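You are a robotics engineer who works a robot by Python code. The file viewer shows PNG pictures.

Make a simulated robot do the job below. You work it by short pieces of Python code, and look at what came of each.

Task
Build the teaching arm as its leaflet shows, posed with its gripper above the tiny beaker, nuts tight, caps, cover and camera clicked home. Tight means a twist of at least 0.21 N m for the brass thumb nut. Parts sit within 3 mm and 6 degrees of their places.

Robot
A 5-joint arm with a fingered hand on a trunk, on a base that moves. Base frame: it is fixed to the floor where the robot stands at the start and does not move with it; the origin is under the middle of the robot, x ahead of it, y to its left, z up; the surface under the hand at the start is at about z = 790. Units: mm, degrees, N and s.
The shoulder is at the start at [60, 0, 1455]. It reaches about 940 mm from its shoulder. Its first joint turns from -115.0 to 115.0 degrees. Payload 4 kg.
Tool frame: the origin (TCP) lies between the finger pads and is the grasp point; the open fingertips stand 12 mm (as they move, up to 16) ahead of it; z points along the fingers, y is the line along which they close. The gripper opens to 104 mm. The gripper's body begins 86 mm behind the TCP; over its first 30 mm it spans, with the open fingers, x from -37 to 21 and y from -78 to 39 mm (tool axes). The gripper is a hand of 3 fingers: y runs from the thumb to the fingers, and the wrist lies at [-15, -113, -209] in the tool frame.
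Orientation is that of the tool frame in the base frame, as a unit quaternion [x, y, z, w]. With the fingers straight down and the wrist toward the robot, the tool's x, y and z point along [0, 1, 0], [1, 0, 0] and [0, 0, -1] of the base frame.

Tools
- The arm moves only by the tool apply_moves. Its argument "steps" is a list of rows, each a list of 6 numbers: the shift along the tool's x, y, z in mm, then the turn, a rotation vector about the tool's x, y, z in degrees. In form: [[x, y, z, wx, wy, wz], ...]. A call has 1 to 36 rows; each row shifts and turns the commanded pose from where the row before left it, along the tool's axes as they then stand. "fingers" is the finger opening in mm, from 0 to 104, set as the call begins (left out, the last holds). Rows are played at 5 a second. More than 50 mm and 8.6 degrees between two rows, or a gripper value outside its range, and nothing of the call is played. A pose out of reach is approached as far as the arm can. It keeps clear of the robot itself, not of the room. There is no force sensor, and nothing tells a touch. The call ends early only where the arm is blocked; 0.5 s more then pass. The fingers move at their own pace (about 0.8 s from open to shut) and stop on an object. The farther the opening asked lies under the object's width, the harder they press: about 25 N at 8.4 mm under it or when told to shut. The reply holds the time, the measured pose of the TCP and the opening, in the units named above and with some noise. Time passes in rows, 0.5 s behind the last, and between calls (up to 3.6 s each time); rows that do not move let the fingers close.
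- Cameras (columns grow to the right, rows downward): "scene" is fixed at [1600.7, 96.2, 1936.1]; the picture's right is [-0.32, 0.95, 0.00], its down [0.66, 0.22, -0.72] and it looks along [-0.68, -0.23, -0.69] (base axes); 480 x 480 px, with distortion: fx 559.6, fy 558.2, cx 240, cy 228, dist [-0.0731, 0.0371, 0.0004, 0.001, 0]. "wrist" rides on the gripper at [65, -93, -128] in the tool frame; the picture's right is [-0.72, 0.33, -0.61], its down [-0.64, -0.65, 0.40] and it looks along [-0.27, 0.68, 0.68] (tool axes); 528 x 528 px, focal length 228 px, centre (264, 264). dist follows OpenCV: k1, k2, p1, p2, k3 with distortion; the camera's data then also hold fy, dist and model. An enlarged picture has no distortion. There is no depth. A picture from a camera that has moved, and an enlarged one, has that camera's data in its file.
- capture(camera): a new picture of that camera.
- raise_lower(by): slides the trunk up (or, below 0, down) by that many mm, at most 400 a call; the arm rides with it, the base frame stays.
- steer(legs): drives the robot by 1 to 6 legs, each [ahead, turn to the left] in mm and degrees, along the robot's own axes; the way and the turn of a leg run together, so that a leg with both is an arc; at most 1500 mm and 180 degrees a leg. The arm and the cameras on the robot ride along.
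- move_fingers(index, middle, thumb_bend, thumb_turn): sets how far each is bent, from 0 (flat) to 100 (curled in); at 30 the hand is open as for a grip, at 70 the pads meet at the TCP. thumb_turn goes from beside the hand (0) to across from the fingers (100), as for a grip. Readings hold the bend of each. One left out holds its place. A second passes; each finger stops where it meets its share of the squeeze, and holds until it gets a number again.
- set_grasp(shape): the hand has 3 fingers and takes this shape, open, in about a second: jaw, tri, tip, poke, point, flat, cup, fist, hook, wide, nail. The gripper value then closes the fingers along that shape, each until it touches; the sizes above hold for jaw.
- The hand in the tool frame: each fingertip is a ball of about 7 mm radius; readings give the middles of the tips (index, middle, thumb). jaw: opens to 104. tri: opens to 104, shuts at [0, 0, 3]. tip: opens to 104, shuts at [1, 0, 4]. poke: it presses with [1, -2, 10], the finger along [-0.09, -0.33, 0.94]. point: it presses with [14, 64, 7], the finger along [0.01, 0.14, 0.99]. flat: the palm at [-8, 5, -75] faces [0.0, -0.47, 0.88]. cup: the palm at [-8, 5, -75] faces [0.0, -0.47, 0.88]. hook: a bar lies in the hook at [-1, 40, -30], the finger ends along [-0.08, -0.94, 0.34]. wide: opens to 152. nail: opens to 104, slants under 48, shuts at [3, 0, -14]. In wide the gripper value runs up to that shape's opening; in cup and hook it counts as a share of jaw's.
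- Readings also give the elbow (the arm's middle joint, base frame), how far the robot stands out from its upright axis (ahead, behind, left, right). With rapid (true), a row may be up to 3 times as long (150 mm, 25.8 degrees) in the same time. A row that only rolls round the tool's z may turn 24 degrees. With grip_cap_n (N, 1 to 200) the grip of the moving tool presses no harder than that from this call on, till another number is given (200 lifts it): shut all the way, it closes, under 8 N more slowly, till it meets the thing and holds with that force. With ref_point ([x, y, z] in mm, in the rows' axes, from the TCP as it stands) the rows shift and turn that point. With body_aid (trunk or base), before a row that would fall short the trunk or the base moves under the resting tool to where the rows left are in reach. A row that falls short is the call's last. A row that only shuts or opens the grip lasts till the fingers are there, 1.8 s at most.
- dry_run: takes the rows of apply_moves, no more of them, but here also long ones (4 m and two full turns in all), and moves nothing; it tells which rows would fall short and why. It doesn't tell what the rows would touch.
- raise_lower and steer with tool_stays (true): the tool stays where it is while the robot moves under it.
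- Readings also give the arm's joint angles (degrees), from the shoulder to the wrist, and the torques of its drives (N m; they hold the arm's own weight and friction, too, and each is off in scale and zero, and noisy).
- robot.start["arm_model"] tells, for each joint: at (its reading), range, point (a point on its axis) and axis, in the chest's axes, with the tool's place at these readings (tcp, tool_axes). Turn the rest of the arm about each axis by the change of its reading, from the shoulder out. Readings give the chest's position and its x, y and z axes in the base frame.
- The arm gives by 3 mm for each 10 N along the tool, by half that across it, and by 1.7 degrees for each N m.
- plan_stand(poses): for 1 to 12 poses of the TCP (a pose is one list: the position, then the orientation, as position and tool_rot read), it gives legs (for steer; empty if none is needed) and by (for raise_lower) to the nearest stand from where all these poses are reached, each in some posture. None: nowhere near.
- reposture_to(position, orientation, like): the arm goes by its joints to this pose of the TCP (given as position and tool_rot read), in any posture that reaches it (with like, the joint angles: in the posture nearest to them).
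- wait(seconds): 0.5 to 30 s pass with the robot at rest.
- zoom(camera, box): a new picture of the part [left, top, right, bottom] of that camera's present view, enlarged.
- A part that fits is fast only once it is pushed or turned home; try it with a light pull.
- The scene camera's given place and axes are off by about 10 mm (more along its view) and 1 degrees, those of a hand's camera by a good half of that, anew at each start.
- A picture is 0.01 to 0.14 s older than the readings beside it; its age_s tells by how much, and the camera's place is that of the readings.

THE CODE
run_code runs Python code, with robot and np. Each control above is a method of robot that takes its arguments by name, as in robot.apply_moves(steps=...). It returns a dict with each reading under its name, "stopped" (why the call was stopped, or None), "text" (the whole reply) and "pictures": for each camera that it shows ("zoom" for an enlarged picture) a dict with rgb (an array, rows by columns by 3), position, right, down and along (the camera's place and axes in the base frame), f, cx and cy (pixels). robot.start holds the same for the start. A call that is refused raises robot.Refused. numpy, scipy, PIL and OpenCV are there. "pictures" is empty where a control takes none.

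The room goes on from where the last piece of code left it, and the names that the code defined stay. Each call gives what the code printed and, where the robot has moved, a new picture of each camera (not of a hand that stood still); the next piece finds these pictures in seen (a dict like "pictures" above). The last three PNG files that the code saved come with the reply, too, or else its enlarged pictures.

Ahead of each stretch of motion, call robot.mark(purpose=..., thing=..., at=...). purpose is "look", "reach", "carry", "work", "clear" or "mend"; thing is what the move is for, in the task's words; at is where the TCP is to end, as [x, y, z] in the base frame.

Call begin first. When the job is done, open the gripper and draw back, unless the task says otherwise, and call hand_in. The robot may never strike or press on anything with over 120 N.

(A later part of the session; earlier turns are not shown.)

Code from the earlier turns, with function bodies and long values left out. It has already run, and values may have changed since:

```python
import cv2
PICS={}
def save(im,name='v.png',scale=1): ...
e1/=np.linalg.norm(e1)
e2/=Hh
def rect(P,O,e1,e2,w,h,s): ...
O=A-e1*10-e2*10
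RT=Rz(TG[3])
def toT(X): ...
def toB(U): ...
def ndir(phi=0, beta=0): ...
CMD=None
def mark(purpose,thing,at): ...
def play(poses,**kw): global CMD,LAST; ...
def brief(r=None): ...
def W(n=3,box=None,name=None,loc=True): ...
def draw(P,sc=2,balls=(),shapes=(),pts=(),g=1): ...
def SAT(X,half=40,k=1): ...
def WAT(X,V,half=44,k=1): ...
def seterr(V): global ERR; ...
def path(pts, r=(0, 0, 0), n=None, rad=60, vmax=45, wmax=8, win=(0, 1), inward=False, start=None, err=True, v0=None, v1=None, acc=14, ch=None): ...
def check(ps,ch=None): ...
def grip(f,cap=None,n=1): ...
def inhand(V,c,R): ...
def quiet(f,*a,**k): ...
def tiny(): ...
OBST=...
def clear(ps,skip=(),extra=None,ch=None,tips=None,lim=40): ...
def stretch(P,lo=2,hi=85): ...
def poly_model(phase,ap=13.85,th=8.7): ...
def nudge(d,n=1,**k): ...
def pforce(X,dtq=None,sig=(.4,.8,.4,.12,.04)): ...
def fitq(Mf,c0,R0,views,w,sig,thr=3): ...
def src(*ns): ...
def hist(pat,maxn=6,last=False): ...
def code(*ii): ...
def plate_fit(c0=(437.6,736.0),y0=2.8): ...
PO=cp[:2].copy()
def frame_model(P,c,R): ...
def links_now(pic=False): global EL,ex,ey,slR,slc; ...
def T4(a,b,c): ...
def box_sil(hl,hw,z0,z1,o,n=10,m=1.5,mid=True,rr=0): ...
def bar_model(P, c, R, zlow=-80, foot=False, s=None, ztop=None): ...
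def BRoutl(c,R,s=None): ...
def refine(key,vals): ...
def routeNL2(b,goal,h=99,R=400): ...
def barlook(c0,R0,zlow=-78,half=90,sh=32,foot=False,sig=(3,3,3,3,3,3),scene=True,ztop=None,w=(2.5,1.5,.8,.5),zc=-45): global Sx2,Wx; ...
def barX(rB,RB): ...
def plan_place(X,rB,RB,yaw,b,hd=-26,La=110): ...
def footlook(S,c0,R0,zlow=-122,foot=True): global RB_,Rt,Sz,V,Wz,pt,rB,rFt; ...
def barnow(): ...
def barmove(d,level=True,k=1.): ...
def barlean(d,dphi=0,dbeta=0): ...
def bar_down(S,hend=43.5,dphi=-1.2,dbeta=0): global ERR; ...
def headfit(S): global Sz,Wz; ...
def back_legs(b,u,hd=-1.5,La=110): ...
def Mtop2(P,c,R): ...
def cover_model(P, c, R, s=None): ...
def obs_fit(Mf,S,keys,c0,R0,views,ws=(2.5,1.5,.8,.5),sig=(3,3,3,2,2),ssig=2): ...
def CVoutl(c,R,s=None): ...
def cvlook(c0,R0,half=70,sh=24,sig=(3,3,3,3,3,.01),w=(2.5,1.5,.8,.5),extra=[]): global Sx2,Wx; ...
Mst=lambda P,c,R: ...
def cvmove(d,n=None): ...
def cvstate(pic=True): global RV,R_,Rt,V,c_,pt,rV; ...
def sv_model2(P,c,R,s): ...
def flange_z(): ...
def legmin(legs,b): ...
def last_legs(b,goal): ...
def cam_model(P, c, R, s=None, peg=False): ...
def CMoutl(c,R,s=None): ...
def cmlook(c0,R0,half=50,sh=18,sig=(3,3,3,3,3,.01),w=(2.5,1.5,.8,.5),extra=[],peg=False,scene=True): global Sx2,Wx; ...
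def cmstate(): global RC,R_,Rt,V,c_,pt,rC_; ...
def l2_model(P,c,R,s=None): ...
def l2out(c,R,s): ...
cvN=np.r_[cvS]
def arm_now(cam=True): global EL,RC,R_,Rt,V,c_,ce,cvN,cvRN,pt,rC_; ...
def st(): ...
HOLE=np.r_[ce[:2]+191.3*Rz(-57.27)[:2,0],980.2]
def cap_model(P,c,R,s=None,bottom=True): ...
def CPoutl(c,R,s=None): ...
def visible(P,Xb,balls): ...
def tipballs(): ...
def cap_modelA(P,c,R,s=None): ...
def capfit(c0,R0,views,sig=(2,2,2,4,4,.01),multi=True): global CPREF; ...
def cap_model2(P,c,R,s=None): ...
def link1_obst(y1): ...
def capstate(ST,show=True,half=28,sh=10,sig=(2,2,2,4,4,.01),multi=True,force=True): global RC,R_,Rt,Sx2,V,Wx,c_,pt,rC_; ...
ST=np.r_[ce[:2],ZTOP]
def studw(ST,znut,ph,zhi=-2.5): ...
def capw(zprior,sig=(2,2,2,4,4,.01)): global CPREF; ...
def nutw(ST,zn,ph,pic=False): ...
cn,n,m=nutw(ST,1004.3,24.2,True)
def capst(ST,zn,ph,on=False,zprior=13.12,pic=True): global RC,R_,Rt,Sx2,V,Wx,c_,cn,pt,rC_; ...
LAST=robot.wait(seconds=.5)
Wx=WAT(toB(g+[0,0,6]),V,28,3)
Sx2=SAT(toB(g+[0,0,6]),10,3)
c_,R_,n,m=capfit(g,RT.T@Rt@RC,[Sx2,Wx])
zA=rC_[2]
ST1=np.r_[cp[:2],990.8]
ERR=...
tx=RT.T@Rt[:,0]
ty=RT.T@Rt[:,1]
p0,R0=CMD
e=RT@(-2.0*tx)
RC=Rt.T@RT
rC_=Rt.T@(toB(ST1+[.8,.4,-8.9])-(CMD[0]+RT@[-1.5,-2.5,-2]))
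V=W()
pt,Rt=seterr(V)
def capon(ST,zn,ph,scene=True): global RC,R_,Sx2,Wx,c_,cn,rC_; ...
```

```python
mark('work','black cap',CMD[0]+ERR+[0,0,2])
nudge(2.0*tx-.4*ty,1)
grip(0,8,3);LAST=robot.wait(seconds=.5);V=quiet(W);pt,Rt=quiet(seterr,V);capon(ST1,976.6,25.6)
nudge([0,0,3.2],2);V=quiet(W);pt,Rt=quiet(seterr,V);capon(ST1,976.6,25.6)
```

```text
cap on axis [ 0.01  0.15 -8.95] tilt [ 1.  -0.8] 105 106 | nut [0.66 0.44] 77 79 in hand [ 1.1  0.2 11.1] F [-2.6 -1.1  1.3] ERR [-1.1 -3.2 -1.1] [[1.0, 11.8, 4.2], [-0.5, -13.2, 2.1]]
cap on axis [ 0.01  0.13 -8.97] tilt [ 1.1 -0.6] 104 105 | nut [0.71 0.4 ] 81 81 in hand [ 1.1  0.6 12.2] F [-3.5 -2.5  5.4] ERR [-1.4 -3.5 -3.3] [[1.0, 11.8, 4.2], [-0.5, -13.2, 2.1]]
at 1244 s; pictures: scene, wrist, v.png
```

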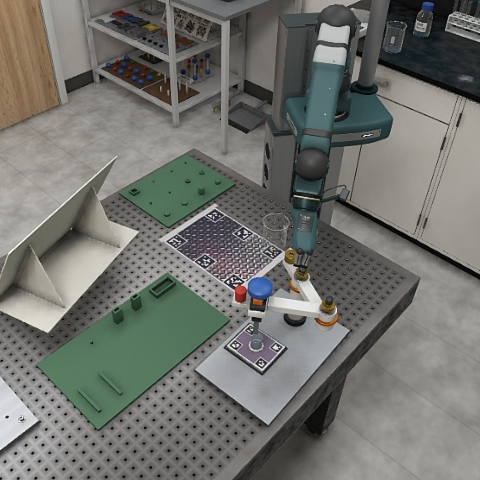

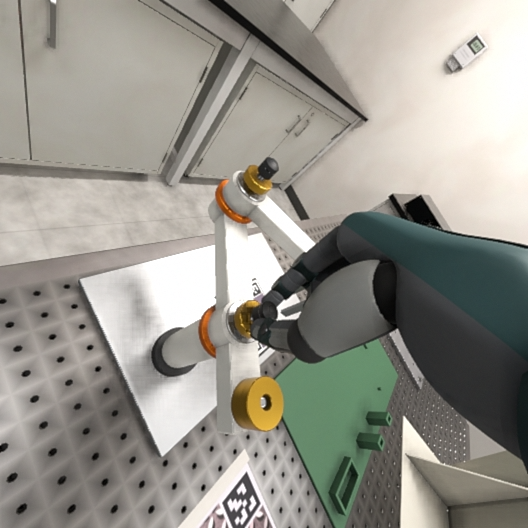

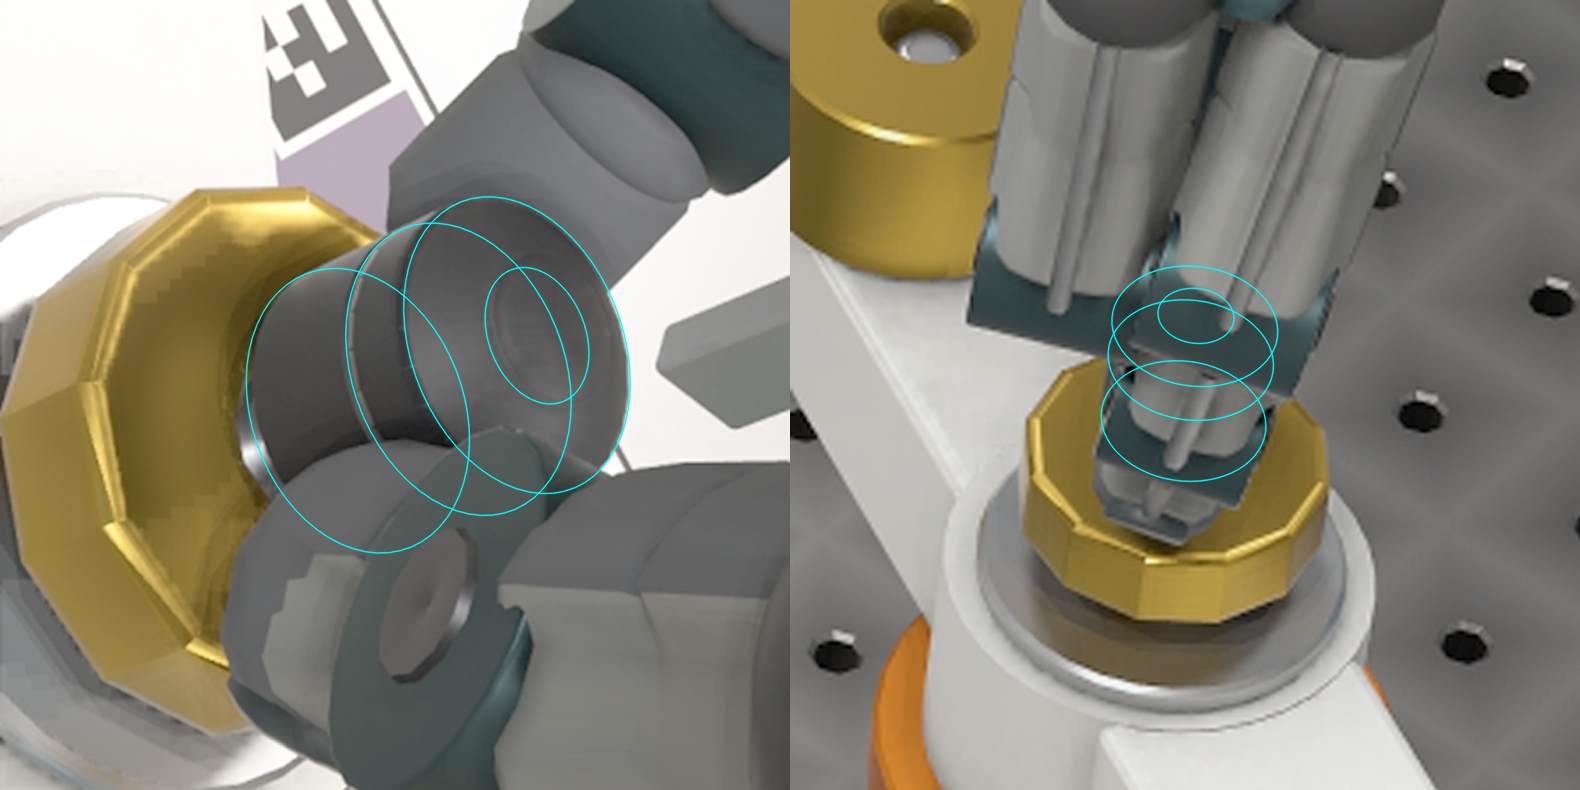

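```python
OBST['stud']=(*PO,960,998,8)
X0=toT(CMD[0])
mark('clear','black cap',toB([235,640,1110]))
grip(30,None,2)
ps=path([X0+[0,0,45],[235,640,1110]],n=ndir(0,0),rad=40,err=False,v0=4,vmax=35,acc=10)
ok=check(ps);cl=clear(ps,lim=30)
for p,R in ps[:5]:print((toT(p)-toT(ps[0][0])).round(1))
if ok and cl>1:
    k=4
    play(ps[:k+1]+[],fingers=30) if False else None
    play(ps,fingers=60,grip_cap_n=200);brief()
V=W();pt,Rt=seterr(V)
Sall=SAT(toB([420,730,915]),70,2);Wall=WAT(toB([420,730,915]),V,130,2)
save(draw(Sall,2.6,g=.9),'a.png');save(draw(Wall,2.4,g=.9),'b.png')
```

```text
rows 10 q range [24.43  8.17 95.26 11.5  -1.58] [ 26.29  35.09 115.09  19.74   0.  ] ok
clear {'post': (23, 0, 10), 'stud': (5, 1, 10), 'w1': (5, 0, 10), 'cw': (16, 0, 12), 'L1_-45': (24, 0, 12), 'L1_-30': (21, 0, 12), 'L1_-15': (21, 0, 12), 'L1_0': (21, 0, 10), 'L1_15': (20, 0, 10), 'L1_30': (20, 0, 10), 'L1_45': (24, 0, 10), 'L1hub': (20, 0, 10), 'L1pin': (29, 0, 12), 'nut1': (7, 0, 10)}
[0. 0. 0.]
[0.  0.  4.5]
[-0.1 -0.1 12.2]
[-2.2 -1.7 28. ]
[-13.6 -10.4  51.3]
t 1248 T [ 233.77  639.13 1110.2 ] gap 57.8 q [ 26.2   7.8 115.5  19.4   0. ] yawT 28.2 tips [[0.1, 36.7, 3.6], [-9.0, -3.8, -47.0], [-2.0, -38.3, 1.8]] bend [47.0, 93.0, 49.0, 100.0]
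   meas-cmd (T) [-1.23 -0.87  0.2 ] rot [ 0.03 -0.25  0.14] tq [ -0.37 -16.87  -6.04  -0.52  -0.05]
locate n 169 rms 0.26 shift(T) [-0.57 -2.57 -0.48] rot [-0.09 -0.04  0.01]
true T [ 233.74  637.09 1109.82] ERR(T) [-1.26 -2.91 -0.18] rot err(T) [ 0.21 -0.33  0.18]
at 1247 s; pictures: scene, wrist, a.png, b.png
```

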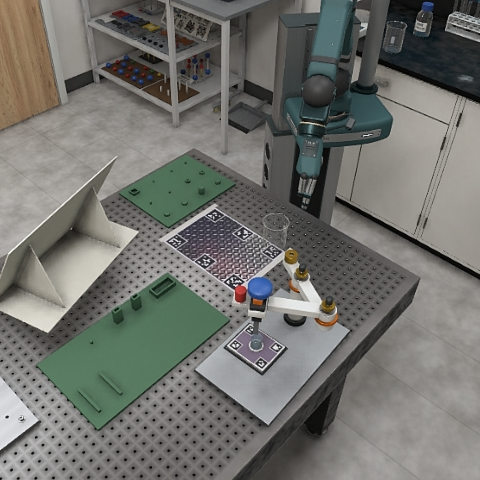

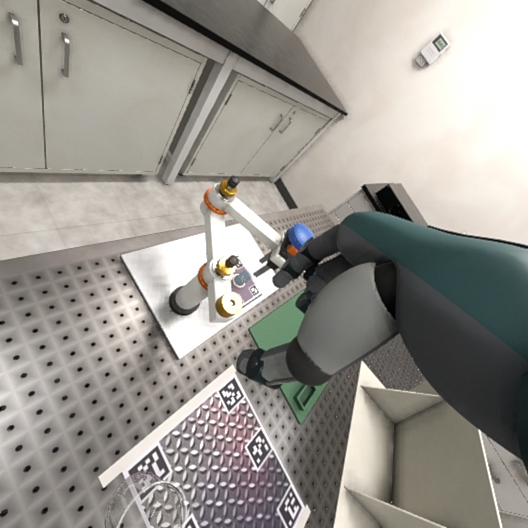

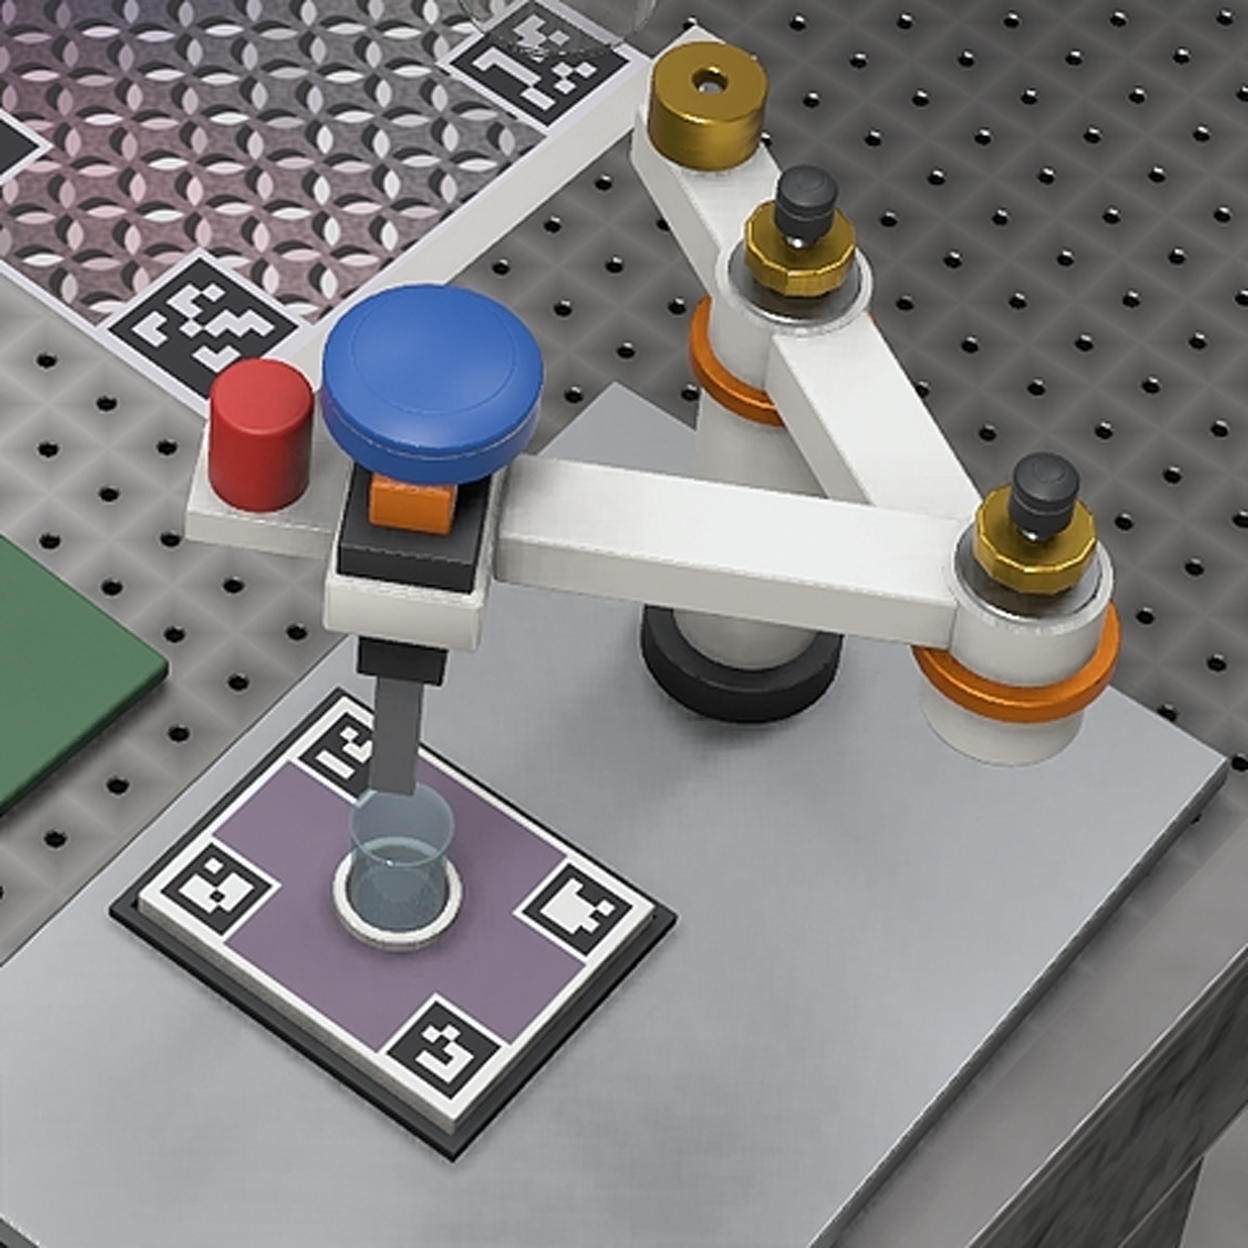

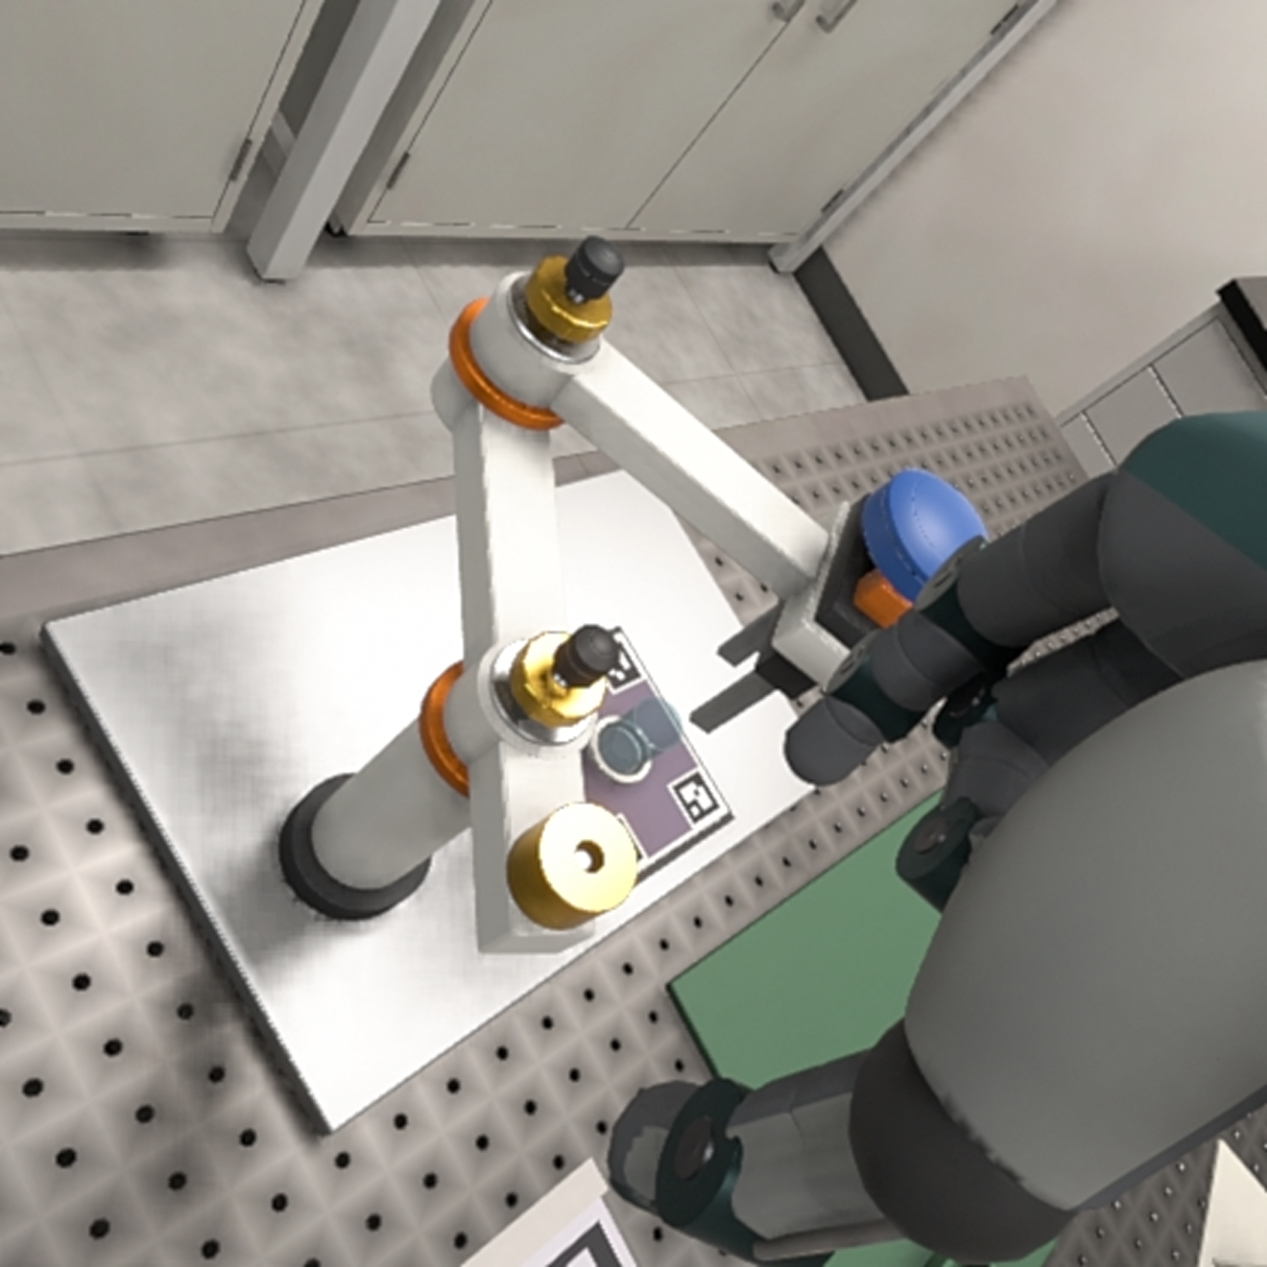

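```python
ang=lambda d:np.degrees(np.arctan2(d[1],d[0]))
res={};ims=[]
for nm,S_,zn,ph in(('post',ST1,976.6,25.6),('elbow',ST,1004.3,24.2)):
    Ps=SAT(toB(S_+[0,0,-8]),12,3);Pw=WAT(toB(S_+[0,0,-8]),V,24,3)
    c,R,n,m=fitq(cap_modelA,S_+[0,0,-8.7],np.eye(3),[Ps,Pw],(1.3,.8,.5,.3),(1,1,1,3,3,.01),thr=2)
    print(nm,'cap - stud top',(c-S_).round(2),'tilt',np.degrees(R[:2,2]).round(1),n,m)
    M=poly_model(ph,14.5,8.5);c0=np.r_[S_[:2],zn]
    c2,R2,n,m=fitq(lambda P,c,R:M(P,c0,np.eye(3)),c0,np.eye(3),[stretch(Ps,1,99)],(.8,.5,.3),(2,2,.001,.001,.001,2));o=toT(Ps['position']);c2=o+(c2-o)*(zn-o[2])/(c2[2]-o[2])
    print('   nut axis',c2.round(2),'phase %.1f'%(ph+ang(R2[:2,0])),n,m);res[nm]=c2
    ims.append(draw(Ps,1.1,(),CPoutl(c,R),g=.8)[:520,:520])
Sc=SAT(toB([478,685,1000]),24,3)
c1,R1,n,m=fitq(cam_model,np.r_[HOLE[:2],980.2],np.eye(3),[Sc],(2,1.2,.7,.4),(3,3,.01,.01,.01,.01),thr=2);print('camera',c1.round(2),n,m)
c2,R2,n,m=fitq(cover_model,np.r_[cvN[:2],1016.9],np.eye(3),[Sc],(2,1.2,.7,.4),(3,3,.01,2,2,.01),thr=2);print('cover',c2.round(2),np.degrees(R2[:2,2]).round(1),n,m)
print('link1 %.2f link2 %.2f (cover) %.2f (camera)'%(ang((res['elbow']-res['post'])[:2]),ang((c2-res['elbow'])[:2]),ang((c1-res['elbow'])[:2])))
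pc,py=plate_fit();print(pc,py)
Sb_=SAT(toB([468.5,700.3,830]),22,3)
ims.append(draw(Sb_,1.1,(),[('c',[468.5,700.3,z,r]) for z,r in((812,17),(850,15))]+[('c',[*c2[:2],850,1])],g=.9)[:520,:520])
save(np.hstack(ims),'a.png')
im=rect(PICS['w2L'],O,e1,e2,420,300,10);save(im[1950:2850,2580:4100],'b.png')
hist('beaker.*tiny|OBST\\[.tiny.\\]',3,last=True)
```

```text
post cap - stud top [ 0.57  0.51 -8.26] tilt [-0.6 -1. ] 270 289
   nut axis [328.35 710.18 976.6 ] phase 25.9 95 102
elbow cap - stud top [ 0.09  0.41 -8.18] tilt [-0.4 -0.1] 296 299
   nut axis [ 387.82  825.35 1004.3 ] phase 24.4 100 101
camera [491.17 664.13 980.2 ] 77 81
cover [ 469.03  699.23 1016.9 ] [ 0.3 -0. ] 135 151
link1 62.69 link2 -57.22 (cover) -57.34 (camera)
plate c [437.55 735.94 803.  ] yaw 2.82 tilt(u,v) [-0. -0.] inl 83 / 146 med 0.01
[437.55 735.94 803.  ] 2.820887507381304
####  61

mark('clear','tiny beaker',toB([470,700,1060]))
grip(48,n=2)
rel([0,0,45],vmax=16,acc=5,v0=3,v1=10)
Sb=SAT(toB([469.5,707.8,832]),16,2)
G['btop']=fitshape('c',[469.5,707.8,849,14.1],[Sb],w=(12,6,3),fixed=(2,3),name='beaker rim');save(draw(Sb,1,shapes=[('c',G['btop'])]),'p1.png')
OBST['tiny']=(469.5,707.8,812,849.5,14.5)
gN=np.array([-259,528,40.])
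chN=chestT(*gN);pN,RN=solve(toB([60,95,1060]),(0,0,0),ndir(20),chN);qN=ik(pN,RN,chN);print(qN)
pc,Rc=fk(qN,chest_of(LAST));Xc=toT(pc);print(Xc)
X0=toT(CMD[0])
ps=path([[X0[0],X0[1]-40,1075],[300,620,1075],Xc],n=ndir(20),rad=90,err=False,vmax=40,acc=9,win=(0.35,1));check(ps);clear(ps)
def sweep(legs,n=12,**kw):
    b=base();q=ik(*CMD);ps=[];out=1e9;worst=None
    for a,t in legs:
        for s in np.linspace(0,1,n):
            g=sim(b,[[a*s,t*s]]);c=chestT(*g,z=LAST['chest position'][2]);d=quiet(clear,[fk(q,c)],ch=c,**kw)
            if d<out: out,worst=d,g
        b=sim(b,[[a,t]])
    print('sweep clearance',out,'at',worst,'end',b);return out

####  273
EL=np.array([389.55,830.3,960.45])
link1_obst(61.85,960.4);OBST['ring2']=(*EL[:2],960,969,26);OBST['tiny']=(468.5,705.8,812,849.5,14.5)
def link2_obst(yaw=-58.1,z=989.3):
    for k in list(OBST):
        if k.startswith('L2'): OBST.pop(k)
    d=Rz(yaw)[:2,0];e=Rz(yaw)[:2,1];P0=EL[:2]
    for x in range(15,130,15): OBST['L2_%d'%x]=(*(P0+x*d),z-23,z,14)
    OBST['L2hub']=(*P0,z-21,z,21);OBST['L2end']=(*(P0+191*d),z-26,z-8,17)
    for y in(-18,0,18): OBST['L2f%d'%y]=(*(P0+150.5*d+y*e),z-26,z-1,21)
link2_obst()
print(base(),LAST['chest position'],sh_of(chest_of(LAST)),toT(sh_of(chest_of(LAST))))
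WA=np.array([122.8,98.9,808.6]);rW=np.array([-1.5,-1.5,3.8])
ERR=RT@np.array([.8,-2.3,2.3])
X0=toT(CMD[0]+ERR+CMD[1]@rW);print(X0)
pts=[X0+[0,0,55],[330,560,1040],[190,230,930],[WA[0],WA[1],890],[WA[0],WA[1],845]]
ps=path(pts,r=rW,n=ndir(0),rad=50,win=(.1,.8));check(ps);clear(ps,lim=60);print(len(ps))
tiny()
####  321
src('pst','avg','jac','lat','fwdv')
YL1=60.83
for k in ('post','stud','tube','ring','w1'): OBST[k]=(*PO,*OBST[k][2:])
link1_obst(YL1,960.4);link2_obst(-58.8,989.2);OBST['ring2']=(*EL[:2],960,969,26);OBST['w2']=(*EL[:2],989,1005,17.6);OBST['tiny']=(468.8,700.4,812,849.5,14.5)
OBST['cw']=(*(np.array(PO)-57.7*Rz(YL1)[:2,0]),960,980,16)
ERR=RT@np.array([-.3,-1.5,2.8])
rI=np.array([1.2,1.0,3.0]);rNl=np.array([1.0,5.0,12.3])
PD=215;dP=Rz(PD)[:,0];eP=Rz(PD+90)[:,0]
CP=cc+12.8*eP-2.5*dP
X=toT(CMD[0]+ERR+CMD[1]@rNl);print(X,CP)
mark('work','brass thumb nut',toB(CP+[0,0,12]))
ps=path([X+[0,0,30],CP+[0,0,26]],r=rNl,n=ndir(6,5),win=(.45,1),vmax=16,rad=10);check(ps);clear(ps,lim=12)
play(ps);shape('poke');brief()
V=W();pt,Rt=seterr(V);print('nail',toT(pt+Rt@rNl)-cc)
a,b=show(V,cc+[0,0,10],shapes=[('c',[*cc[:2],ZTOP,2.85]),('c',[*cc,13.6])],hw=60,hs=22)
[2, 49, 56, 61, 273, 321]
at 1247 s; pictures: a.png, b.png
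```

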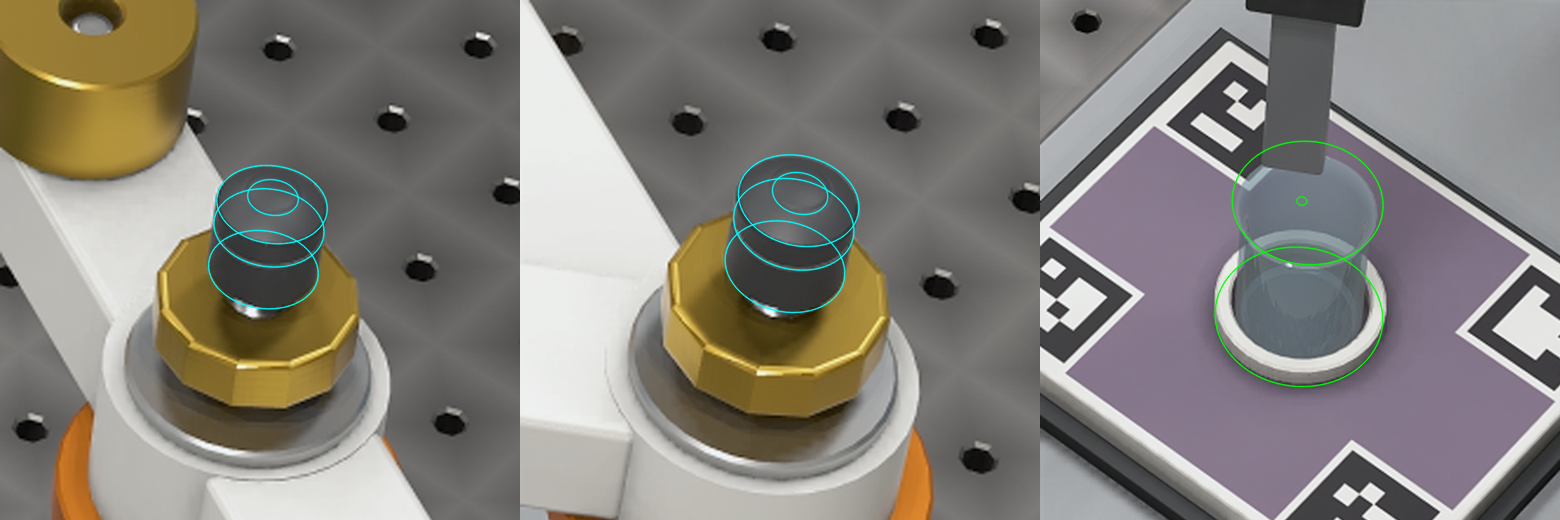

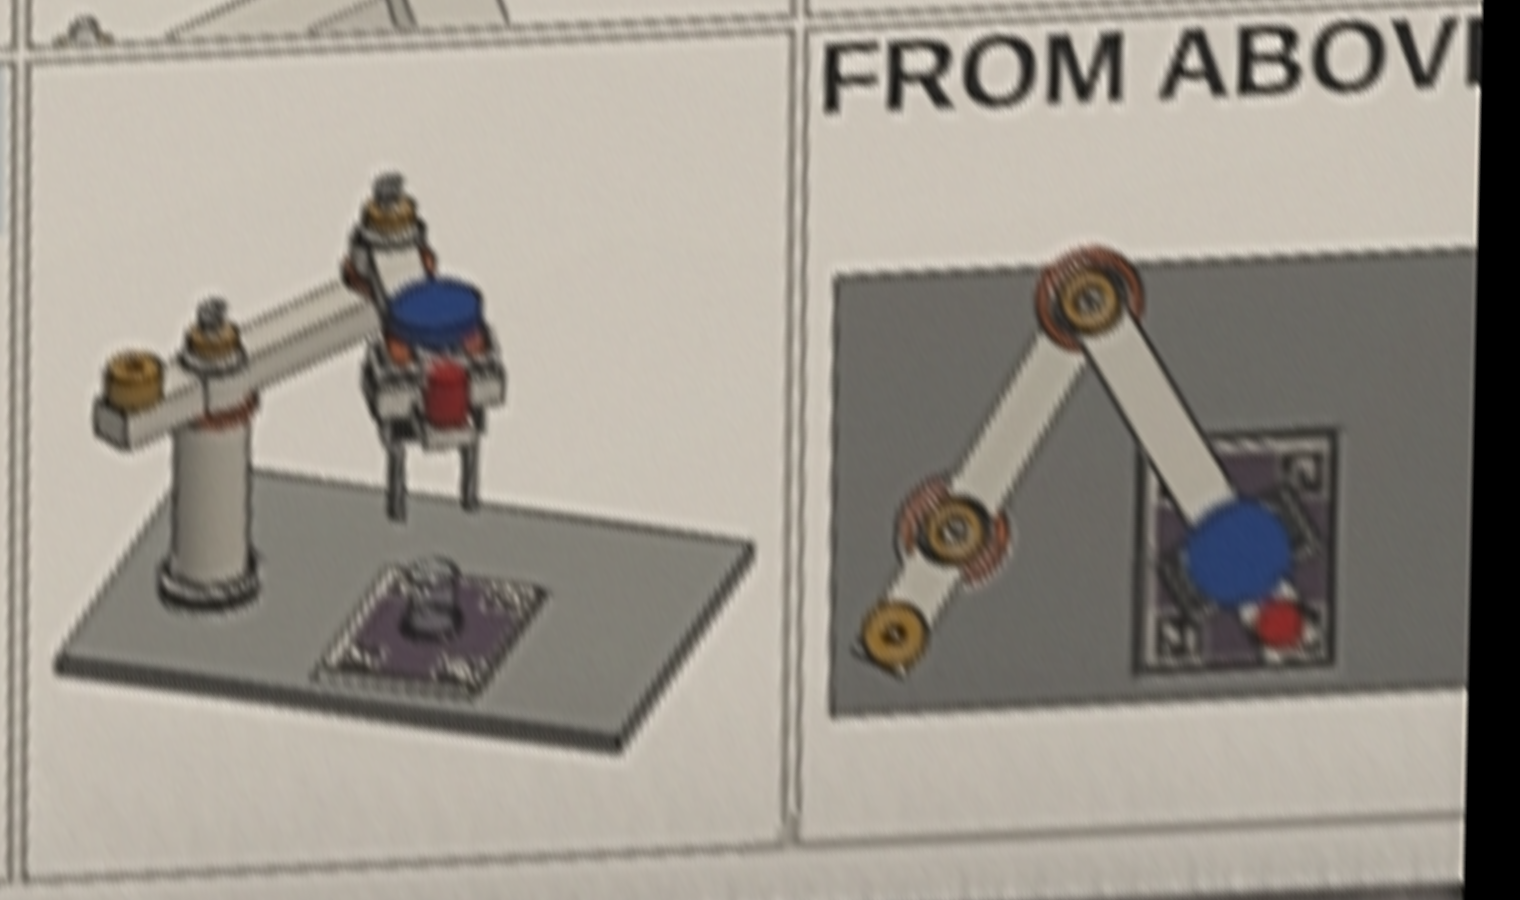

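```python
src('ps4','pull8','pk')
hist('ps4|pull8',14,last=True)
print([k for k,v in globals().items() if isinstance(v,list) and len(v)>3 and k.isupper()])
tiny()
```

```text
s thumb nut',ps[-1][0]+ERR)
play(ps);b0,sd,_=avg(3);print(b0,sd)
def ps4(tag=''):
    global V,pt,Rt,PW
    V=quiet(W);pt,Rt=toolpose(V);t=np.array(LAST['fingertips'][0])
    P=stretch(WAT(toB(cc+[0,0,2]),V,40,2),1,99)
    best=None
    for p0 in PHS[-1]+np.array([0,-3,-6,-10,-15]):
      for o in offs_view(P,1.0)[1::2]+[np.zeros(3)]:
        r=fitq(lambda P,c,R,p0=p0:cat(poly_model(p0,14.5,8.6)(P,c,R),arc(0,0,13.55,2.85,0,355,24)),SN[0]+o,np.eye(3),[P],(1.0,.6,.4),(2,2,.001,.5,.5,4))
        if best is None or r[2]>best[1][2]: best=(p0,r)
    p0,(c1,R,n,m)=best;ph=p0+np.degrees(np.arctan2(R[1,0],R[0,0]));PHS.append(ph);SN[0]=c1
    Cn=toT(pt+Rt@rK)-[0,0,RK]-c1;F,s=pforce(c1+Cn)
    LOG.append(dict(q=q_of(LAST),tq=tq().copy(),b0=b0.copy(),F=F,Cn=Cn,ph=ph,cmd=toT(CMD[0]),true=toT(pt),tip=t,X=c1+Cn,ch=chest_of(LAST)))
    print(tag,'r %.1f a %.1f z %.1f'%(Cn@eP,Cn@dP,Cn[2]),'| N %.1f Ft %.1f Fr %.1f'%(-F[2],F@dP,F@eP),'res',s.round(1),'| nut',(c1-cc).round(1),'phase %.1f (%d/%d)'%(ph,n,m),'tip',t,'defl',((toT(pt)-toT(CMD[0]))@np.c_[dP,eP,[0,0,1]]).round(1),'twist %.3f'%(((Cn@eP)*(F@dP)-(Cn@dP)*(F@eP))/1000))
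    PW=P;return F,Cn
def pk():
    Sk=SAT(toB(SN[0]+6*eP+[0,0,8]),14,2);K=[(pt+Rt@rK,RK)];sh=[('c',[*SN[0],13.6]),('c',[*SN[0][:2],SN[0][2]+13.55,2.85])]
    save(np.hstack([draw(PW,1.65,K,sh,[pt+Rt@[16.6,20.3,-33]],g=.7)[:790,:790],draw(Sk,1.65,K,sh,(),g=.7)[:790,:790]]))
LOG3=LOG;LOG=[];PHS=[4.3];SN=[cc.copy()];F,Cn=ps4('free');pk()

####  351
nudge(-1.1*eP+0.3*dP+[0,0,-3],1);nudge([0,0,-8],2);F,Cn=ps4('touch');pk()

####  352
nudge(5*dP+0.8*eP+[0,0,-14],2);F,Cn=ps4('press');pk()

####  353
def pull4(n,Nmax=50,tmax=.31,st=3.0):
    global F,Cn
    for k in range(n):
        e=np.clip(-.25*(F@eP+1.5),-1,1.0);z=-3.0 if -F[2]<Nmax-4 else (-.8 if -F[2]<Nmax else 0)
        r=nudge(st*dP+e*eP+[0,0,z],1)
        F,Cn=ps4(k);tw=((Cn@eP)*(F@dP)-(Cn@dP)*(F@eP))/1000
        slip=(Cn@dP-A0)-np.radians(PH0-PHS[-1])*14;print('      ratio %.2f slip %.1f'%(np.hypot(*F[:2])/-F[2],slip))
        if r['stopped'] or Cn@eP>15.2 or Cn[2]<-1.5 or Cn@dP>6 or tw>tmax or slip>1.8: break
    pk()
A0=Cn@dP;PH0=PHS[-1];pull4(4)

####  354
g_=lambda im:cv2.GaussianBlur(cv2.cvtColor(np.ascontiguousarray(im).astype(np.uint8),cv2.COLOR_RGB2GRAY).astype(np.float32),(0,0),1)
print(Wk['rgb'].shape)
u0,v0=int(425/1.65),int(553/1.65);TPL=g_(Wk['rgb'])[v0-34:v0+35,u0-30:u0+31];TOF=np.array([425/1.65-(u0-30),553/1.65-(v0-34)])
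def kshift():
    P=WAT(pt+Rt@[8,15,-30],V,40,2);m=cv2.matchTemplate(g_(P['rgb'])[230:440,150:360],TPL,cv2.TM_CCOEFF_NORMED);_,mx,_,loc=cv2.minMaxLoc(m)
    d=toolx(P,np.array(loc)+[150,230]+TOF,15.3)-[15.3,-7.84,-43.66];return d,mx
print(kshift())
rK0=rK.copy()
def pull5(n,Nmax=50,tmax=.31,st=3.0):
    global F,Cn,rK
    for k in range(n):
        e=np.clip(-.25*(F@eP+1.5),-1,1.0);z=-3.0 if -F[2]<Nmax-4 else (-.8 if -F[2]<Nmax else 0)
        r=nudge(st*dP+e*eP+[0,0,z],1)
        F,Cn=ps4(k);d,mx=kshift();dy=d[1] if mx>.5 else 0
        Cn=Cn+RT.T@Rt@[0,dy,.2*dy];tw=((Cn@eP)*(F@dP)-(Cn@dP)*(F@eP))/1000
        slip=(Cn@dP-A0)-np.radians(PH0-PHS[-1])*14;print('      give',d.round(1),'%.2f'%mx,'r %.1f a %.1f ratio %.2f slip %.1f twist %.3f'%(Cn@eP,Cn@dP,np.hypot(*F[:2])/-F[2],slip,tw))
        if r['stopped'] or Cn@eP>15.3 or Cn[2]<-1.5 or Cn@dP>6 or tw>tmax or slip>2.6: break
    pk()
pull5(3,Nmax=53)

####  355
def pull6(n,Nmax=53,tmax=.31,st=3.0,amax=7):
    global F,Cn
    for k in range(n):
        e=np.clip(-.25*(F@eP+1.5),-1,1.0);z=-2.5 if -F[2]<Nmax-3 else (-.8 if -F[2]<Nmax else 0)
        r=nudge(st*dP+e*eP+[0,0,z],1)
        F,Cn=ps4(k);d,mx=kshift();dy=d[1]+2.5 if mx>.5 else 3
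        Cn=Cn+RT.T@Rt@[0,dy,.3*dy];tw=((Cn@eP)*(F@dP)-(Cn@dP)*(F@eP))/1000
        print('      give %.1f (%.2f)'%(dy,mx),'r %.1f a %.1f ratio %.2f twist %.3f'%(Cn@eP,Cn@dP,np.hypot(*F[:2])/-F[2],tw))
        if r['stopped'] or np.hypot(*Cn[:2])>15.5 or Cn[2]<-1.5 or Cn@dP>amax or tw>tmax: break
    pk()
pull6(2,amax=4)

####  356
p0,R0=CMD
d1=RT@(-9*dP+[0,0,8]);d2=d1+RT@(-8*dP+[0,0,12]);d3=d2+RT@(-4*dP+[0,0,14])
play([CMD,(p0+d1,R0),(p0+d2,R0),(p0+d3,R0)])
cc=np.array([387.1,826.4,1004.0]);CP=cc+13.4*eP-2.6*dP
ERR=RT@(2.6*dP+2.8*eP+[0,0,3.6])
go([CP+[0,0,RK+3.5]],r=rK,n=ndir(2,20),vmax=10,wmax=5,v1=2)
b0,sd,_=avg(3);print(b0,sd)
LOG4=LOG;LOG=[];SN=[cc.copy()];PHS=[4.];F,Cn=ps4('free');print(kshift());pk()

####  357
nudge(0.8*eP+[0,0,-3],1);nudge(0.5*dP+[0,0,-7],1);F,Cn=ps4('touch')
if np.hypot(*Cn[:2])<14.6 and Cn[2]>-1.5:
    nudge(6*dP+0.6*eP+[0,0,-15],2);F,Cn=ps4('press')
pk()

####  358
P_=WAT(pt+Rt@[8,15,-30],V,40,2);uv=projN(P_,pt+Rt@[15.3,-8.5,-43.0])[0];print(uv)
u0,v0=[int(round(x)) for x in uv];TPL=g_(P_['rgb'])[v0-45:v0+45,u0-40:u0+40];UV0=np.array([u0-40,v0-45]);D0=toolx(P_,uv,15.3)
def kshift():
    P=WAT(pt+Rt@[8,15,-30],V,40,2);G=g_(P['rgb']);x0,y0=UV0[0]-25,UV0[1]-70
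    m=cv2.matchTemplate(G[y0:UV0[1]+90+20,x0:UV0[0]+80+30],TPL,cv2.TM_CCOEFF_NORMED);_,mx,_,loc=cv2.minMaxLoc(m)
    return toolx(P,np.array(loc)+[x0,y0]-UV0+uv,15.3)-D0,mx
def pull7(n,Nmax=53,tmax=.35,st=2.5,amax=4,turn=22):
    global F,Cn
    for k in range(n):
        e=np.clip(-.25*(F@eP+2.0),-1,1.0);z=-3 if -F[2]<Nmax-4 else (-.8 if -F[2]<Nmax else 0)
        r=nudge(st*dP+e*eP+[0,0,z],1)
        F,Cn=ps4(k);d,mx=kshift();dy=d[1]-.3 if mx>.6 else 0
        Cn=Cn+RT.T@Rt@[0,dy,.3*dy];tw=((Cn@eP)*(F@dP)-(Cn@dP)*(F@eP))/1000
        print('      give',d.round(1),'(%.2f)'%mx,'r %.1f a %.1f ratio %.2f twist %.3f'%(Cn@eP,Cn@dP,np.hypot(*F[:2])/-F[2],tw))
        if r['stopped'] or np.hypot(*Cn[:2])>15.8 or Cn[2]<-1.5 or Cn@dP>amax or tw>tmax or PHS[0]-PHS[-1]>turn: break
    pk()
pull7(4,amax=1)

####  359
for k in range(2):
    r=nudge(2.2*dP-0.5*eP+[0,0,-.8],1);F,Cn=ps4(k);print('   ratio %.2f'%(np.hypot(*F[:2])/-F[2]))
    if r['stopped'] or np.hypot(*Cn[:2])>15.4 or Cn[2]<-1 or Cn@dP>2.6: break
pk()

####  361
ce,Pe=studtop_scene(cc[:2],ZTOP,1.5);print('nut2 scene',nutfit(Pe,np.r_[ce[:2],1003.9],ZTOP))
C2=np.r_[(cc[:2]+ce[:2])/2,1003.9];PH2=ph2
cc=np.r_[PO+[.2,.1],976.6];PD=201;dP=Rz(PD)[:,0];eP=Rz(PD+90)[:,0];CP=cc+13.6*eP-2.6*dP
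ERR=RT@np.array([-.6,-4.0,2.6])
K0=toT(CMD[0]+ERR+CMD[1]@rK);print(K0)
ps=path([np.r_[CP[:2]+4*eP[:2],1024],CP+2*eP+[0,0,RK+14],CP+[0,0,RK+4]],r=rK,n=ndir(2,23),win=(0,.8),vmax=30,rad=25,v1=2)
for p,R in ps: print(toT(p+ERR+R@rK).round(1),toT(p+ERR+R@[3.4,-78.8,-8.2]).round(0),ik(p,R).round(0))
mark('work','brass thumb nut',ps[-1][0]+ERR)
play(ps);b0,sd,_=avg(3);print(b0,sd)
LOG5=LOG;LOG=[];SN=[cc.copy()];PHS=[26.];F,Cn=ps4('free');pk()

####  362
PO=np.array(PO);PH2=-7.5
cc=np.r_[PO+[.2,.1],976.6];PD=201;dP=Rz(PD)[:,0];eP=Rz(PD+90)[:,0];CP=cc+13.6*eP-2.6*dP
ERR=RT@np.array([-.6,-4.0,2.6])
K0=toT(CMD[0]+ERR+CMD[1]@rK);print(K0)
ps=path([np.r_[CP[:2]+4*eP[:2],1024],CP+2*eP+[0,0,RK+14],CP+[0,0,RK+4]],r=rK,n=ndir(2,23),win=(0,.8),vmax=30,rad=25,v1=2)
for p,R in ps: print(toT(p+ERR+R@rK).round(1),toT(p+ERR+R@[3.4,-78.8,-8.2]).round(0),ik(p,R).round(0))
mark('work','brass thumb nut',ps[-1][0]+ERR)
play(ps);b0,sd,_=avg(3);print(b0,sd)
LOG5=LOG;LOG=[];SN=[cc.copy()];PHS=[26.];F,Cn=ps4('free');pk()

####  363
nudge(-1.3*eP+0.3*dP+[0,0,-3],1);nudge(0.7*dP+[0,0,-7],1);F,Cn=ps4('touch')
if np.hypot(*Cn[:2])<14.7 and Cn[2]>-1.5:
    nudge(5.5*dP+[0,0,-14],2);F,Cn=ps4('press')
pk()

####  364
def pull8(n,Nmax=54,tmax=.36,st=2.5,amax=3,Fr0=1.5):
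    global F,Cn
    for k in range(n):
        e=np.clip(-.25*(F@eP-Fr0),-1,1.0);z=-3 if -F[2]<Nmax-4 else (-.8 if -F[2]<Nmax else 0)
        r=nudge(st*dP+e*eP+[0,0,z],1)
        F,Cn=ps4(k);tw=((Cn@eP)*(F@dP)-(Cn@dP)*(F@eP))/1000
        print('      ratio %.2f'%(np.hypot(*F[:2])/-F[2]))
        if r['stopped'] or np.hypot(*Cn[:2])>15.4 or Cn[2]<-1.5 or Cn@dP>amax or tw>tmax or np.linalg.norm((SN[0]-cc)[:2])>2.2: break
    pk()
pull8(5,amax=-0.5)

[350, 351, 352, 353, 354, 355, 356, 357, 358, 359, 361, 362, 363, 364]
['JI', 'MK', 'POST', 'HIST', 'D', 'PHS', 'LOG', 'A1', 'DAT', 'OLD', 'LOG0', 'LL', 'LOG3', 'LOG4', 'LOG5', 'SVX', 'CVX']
at 1247 s; pictures: none.png
```

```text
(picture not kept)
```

```python
for nm in('LOG3','LOG4','LOG5','LOG'):
    print(nm)
    for l in globals()[nm]:
        try:
            F,Cn=l['F'],l['Cn'];print('  N %.0f Fh %.1f  twist %.3f  phase %.1f  r %.1f'%(-F[2],np.hypot(*F[:2]),(Cn[0]*F[1]-Cn[1]*F[0])/1000,l['ph'],np.hypot(*Cn[:2])),'nut at',(l['X']-Cn).round(1))
        except Exception as ex_: print('  ',type(l),list(l.keys()) if isinstance(l,dict) else '');break
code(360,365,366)
tiny()
```

```text
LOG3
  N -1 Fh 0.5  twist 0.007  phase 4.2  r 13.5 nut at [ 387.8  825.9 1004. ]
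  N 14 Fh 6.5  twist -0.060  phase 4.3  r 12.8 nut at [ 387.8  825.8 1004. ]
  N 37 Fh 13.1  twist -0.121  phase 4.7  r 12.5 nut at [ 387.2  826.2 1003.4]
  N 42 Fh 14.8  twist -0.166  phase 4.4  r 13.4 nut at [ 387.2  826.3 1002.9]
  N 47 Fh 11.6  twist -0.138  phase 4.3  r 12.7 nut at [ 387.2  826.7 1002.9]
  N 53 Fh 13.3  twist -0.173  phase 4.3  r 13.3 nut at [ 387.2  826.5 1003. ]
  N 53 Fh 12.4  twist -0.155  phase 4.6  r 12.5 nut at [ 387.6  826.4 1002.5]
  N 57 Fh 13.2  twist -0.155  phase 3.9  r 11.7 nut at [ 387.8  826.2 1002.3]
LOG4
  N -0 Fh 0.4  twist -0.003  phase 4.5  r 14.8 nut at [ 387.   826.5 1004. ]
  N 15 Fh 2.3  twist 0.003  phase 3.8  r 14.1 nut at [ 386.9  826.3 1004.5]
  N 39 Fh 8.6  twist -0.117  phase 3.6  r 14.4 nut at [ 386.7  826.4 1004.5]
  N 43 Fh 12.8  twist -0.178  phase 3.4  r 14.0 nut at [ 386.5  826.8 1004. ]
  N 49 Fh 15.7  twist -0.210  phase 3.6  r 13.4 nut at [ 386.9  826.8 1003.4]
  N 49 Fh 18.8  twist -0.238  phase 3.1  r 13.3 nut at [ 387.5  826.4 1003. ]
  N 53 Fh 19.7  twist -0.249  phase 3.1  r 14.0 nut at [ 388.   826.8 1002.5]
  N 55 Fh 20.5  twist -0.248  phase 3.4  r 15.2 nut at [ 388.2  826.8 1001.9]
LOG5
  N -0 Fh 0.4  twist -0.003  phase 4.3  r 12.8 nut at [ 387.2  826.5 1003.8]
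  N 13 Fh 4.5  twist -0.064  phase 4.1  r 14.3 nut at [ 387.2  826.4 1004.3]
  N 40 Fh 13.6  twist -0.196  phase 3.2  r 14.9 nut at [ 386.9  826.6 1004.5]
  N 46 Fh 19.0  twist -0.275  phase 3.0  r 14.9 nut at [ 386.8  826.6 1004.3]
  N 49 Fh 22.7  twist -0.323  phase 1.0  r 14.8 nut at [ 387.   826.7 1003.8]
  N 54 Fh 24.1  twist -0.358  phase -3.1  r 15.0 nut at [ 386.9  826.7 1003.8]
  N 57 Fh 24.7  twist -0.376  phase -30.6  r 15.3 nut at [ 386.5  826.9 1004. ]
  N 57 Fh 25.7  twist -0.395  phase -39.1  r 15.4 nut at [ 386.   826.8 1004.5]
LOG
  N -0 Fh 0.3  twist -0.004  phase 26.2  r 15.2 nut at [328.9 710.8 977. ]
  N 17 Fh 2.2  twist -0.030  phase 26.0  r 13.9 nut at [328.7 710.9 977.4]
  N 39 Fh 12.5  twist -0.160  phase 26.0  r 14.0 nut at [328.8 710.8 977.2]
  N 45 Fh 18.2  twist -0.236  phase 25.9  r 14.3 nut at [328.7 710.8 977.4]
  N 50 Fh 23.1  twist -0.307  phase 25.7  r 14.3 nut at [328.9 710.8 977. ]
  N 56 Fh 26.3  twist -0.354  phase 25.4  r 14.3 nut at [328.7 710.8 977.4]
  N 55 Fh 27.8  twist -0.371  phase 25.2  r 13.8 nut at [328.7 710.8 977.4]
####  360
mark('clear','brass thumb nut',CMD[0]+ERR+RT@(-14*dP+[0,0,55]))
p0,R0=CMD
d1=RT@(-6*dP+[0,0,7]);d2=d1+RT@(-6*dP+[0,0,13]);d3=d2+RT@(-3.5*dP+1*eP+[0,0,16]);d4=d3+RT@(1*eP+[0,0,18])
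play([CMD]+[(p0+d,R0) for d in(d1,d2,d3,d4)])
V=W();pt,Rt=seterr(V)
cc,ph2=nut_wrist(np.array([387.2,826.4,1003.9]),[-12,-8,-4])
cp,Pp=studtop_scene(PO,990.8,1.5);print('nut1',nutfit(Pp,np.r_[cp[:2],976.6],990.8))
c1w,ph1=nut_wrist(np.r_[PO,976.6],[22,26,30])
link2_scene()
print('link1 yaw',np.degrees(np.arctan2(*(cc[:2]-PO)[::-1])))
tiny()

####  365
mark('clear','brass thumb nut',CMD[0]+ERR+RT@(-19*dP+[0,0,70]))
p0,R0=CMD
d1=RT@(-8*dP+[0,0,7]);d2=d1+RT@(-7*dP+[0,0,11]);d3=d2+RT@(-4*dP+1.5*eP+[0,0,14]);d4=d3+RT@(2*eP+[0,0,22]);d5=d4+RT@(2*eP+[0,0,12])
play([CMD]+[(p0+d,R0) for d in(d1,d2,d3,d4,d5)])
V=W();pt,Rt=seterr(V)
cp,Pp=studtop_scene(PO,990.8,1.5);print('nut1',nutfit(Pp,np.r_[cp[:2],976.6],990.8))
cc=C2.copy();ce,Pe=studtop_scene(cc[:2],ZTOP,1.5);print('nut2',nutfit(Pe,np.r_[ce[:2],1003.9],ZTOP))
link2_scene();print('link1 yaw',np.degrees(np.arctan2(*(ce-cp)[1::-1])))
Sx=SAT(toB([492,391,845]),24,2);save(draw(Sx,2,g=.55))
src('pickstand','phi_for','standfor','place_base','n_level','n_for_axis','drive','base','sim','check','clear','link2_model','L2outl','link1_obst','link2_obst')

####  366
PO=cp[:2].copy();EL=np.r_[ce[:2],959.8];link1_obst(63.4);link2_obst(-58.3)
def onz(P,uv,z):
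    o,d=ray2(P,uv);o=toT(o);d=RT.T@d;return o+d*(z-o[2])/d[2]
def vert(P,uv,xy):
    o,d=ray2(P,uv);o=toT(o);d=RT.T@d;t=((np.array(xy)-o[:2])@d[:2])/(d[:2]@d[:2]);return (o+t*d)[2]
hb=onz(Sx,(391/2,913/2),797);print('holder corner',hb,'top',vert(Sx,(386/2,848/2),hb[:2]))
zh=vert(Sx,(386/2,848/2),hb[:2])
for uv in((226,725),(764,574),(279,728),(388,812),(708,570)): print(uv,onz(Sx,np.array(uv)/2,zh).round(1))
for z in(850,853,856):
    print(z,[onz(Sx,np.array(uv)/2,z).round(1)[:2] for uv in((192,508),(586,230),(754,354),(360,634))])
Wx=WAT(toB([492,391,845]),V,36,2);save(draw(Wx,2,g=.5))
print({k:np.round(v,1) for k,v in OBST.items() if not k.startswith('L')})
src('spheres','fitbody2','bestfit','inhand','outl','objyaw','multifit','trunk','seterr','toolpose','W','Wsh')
at 1247 s; pictures: none.png
```

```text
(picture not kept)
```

```python
A=robot.start['pictures']['scene']['rgb'];Bn=robot.capture(camera='scene')['pictures']['scene']['rgb']
up=lambda x:cv2.resize(np.ascontiguousarray(x),None,fx=1.65,fy=1.65,interpolation=cv2.INTER_CUBIC)
save(np.hstack([up(A),up(Bn)]),'a.png')
save(up(np.clip(np.abs(A.astype(int)-Bn.astype(int))*3,0,255).astype(np.uint8)),'b.png')
```

```text
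at 1247 s; pictures: a.png, b.png
```

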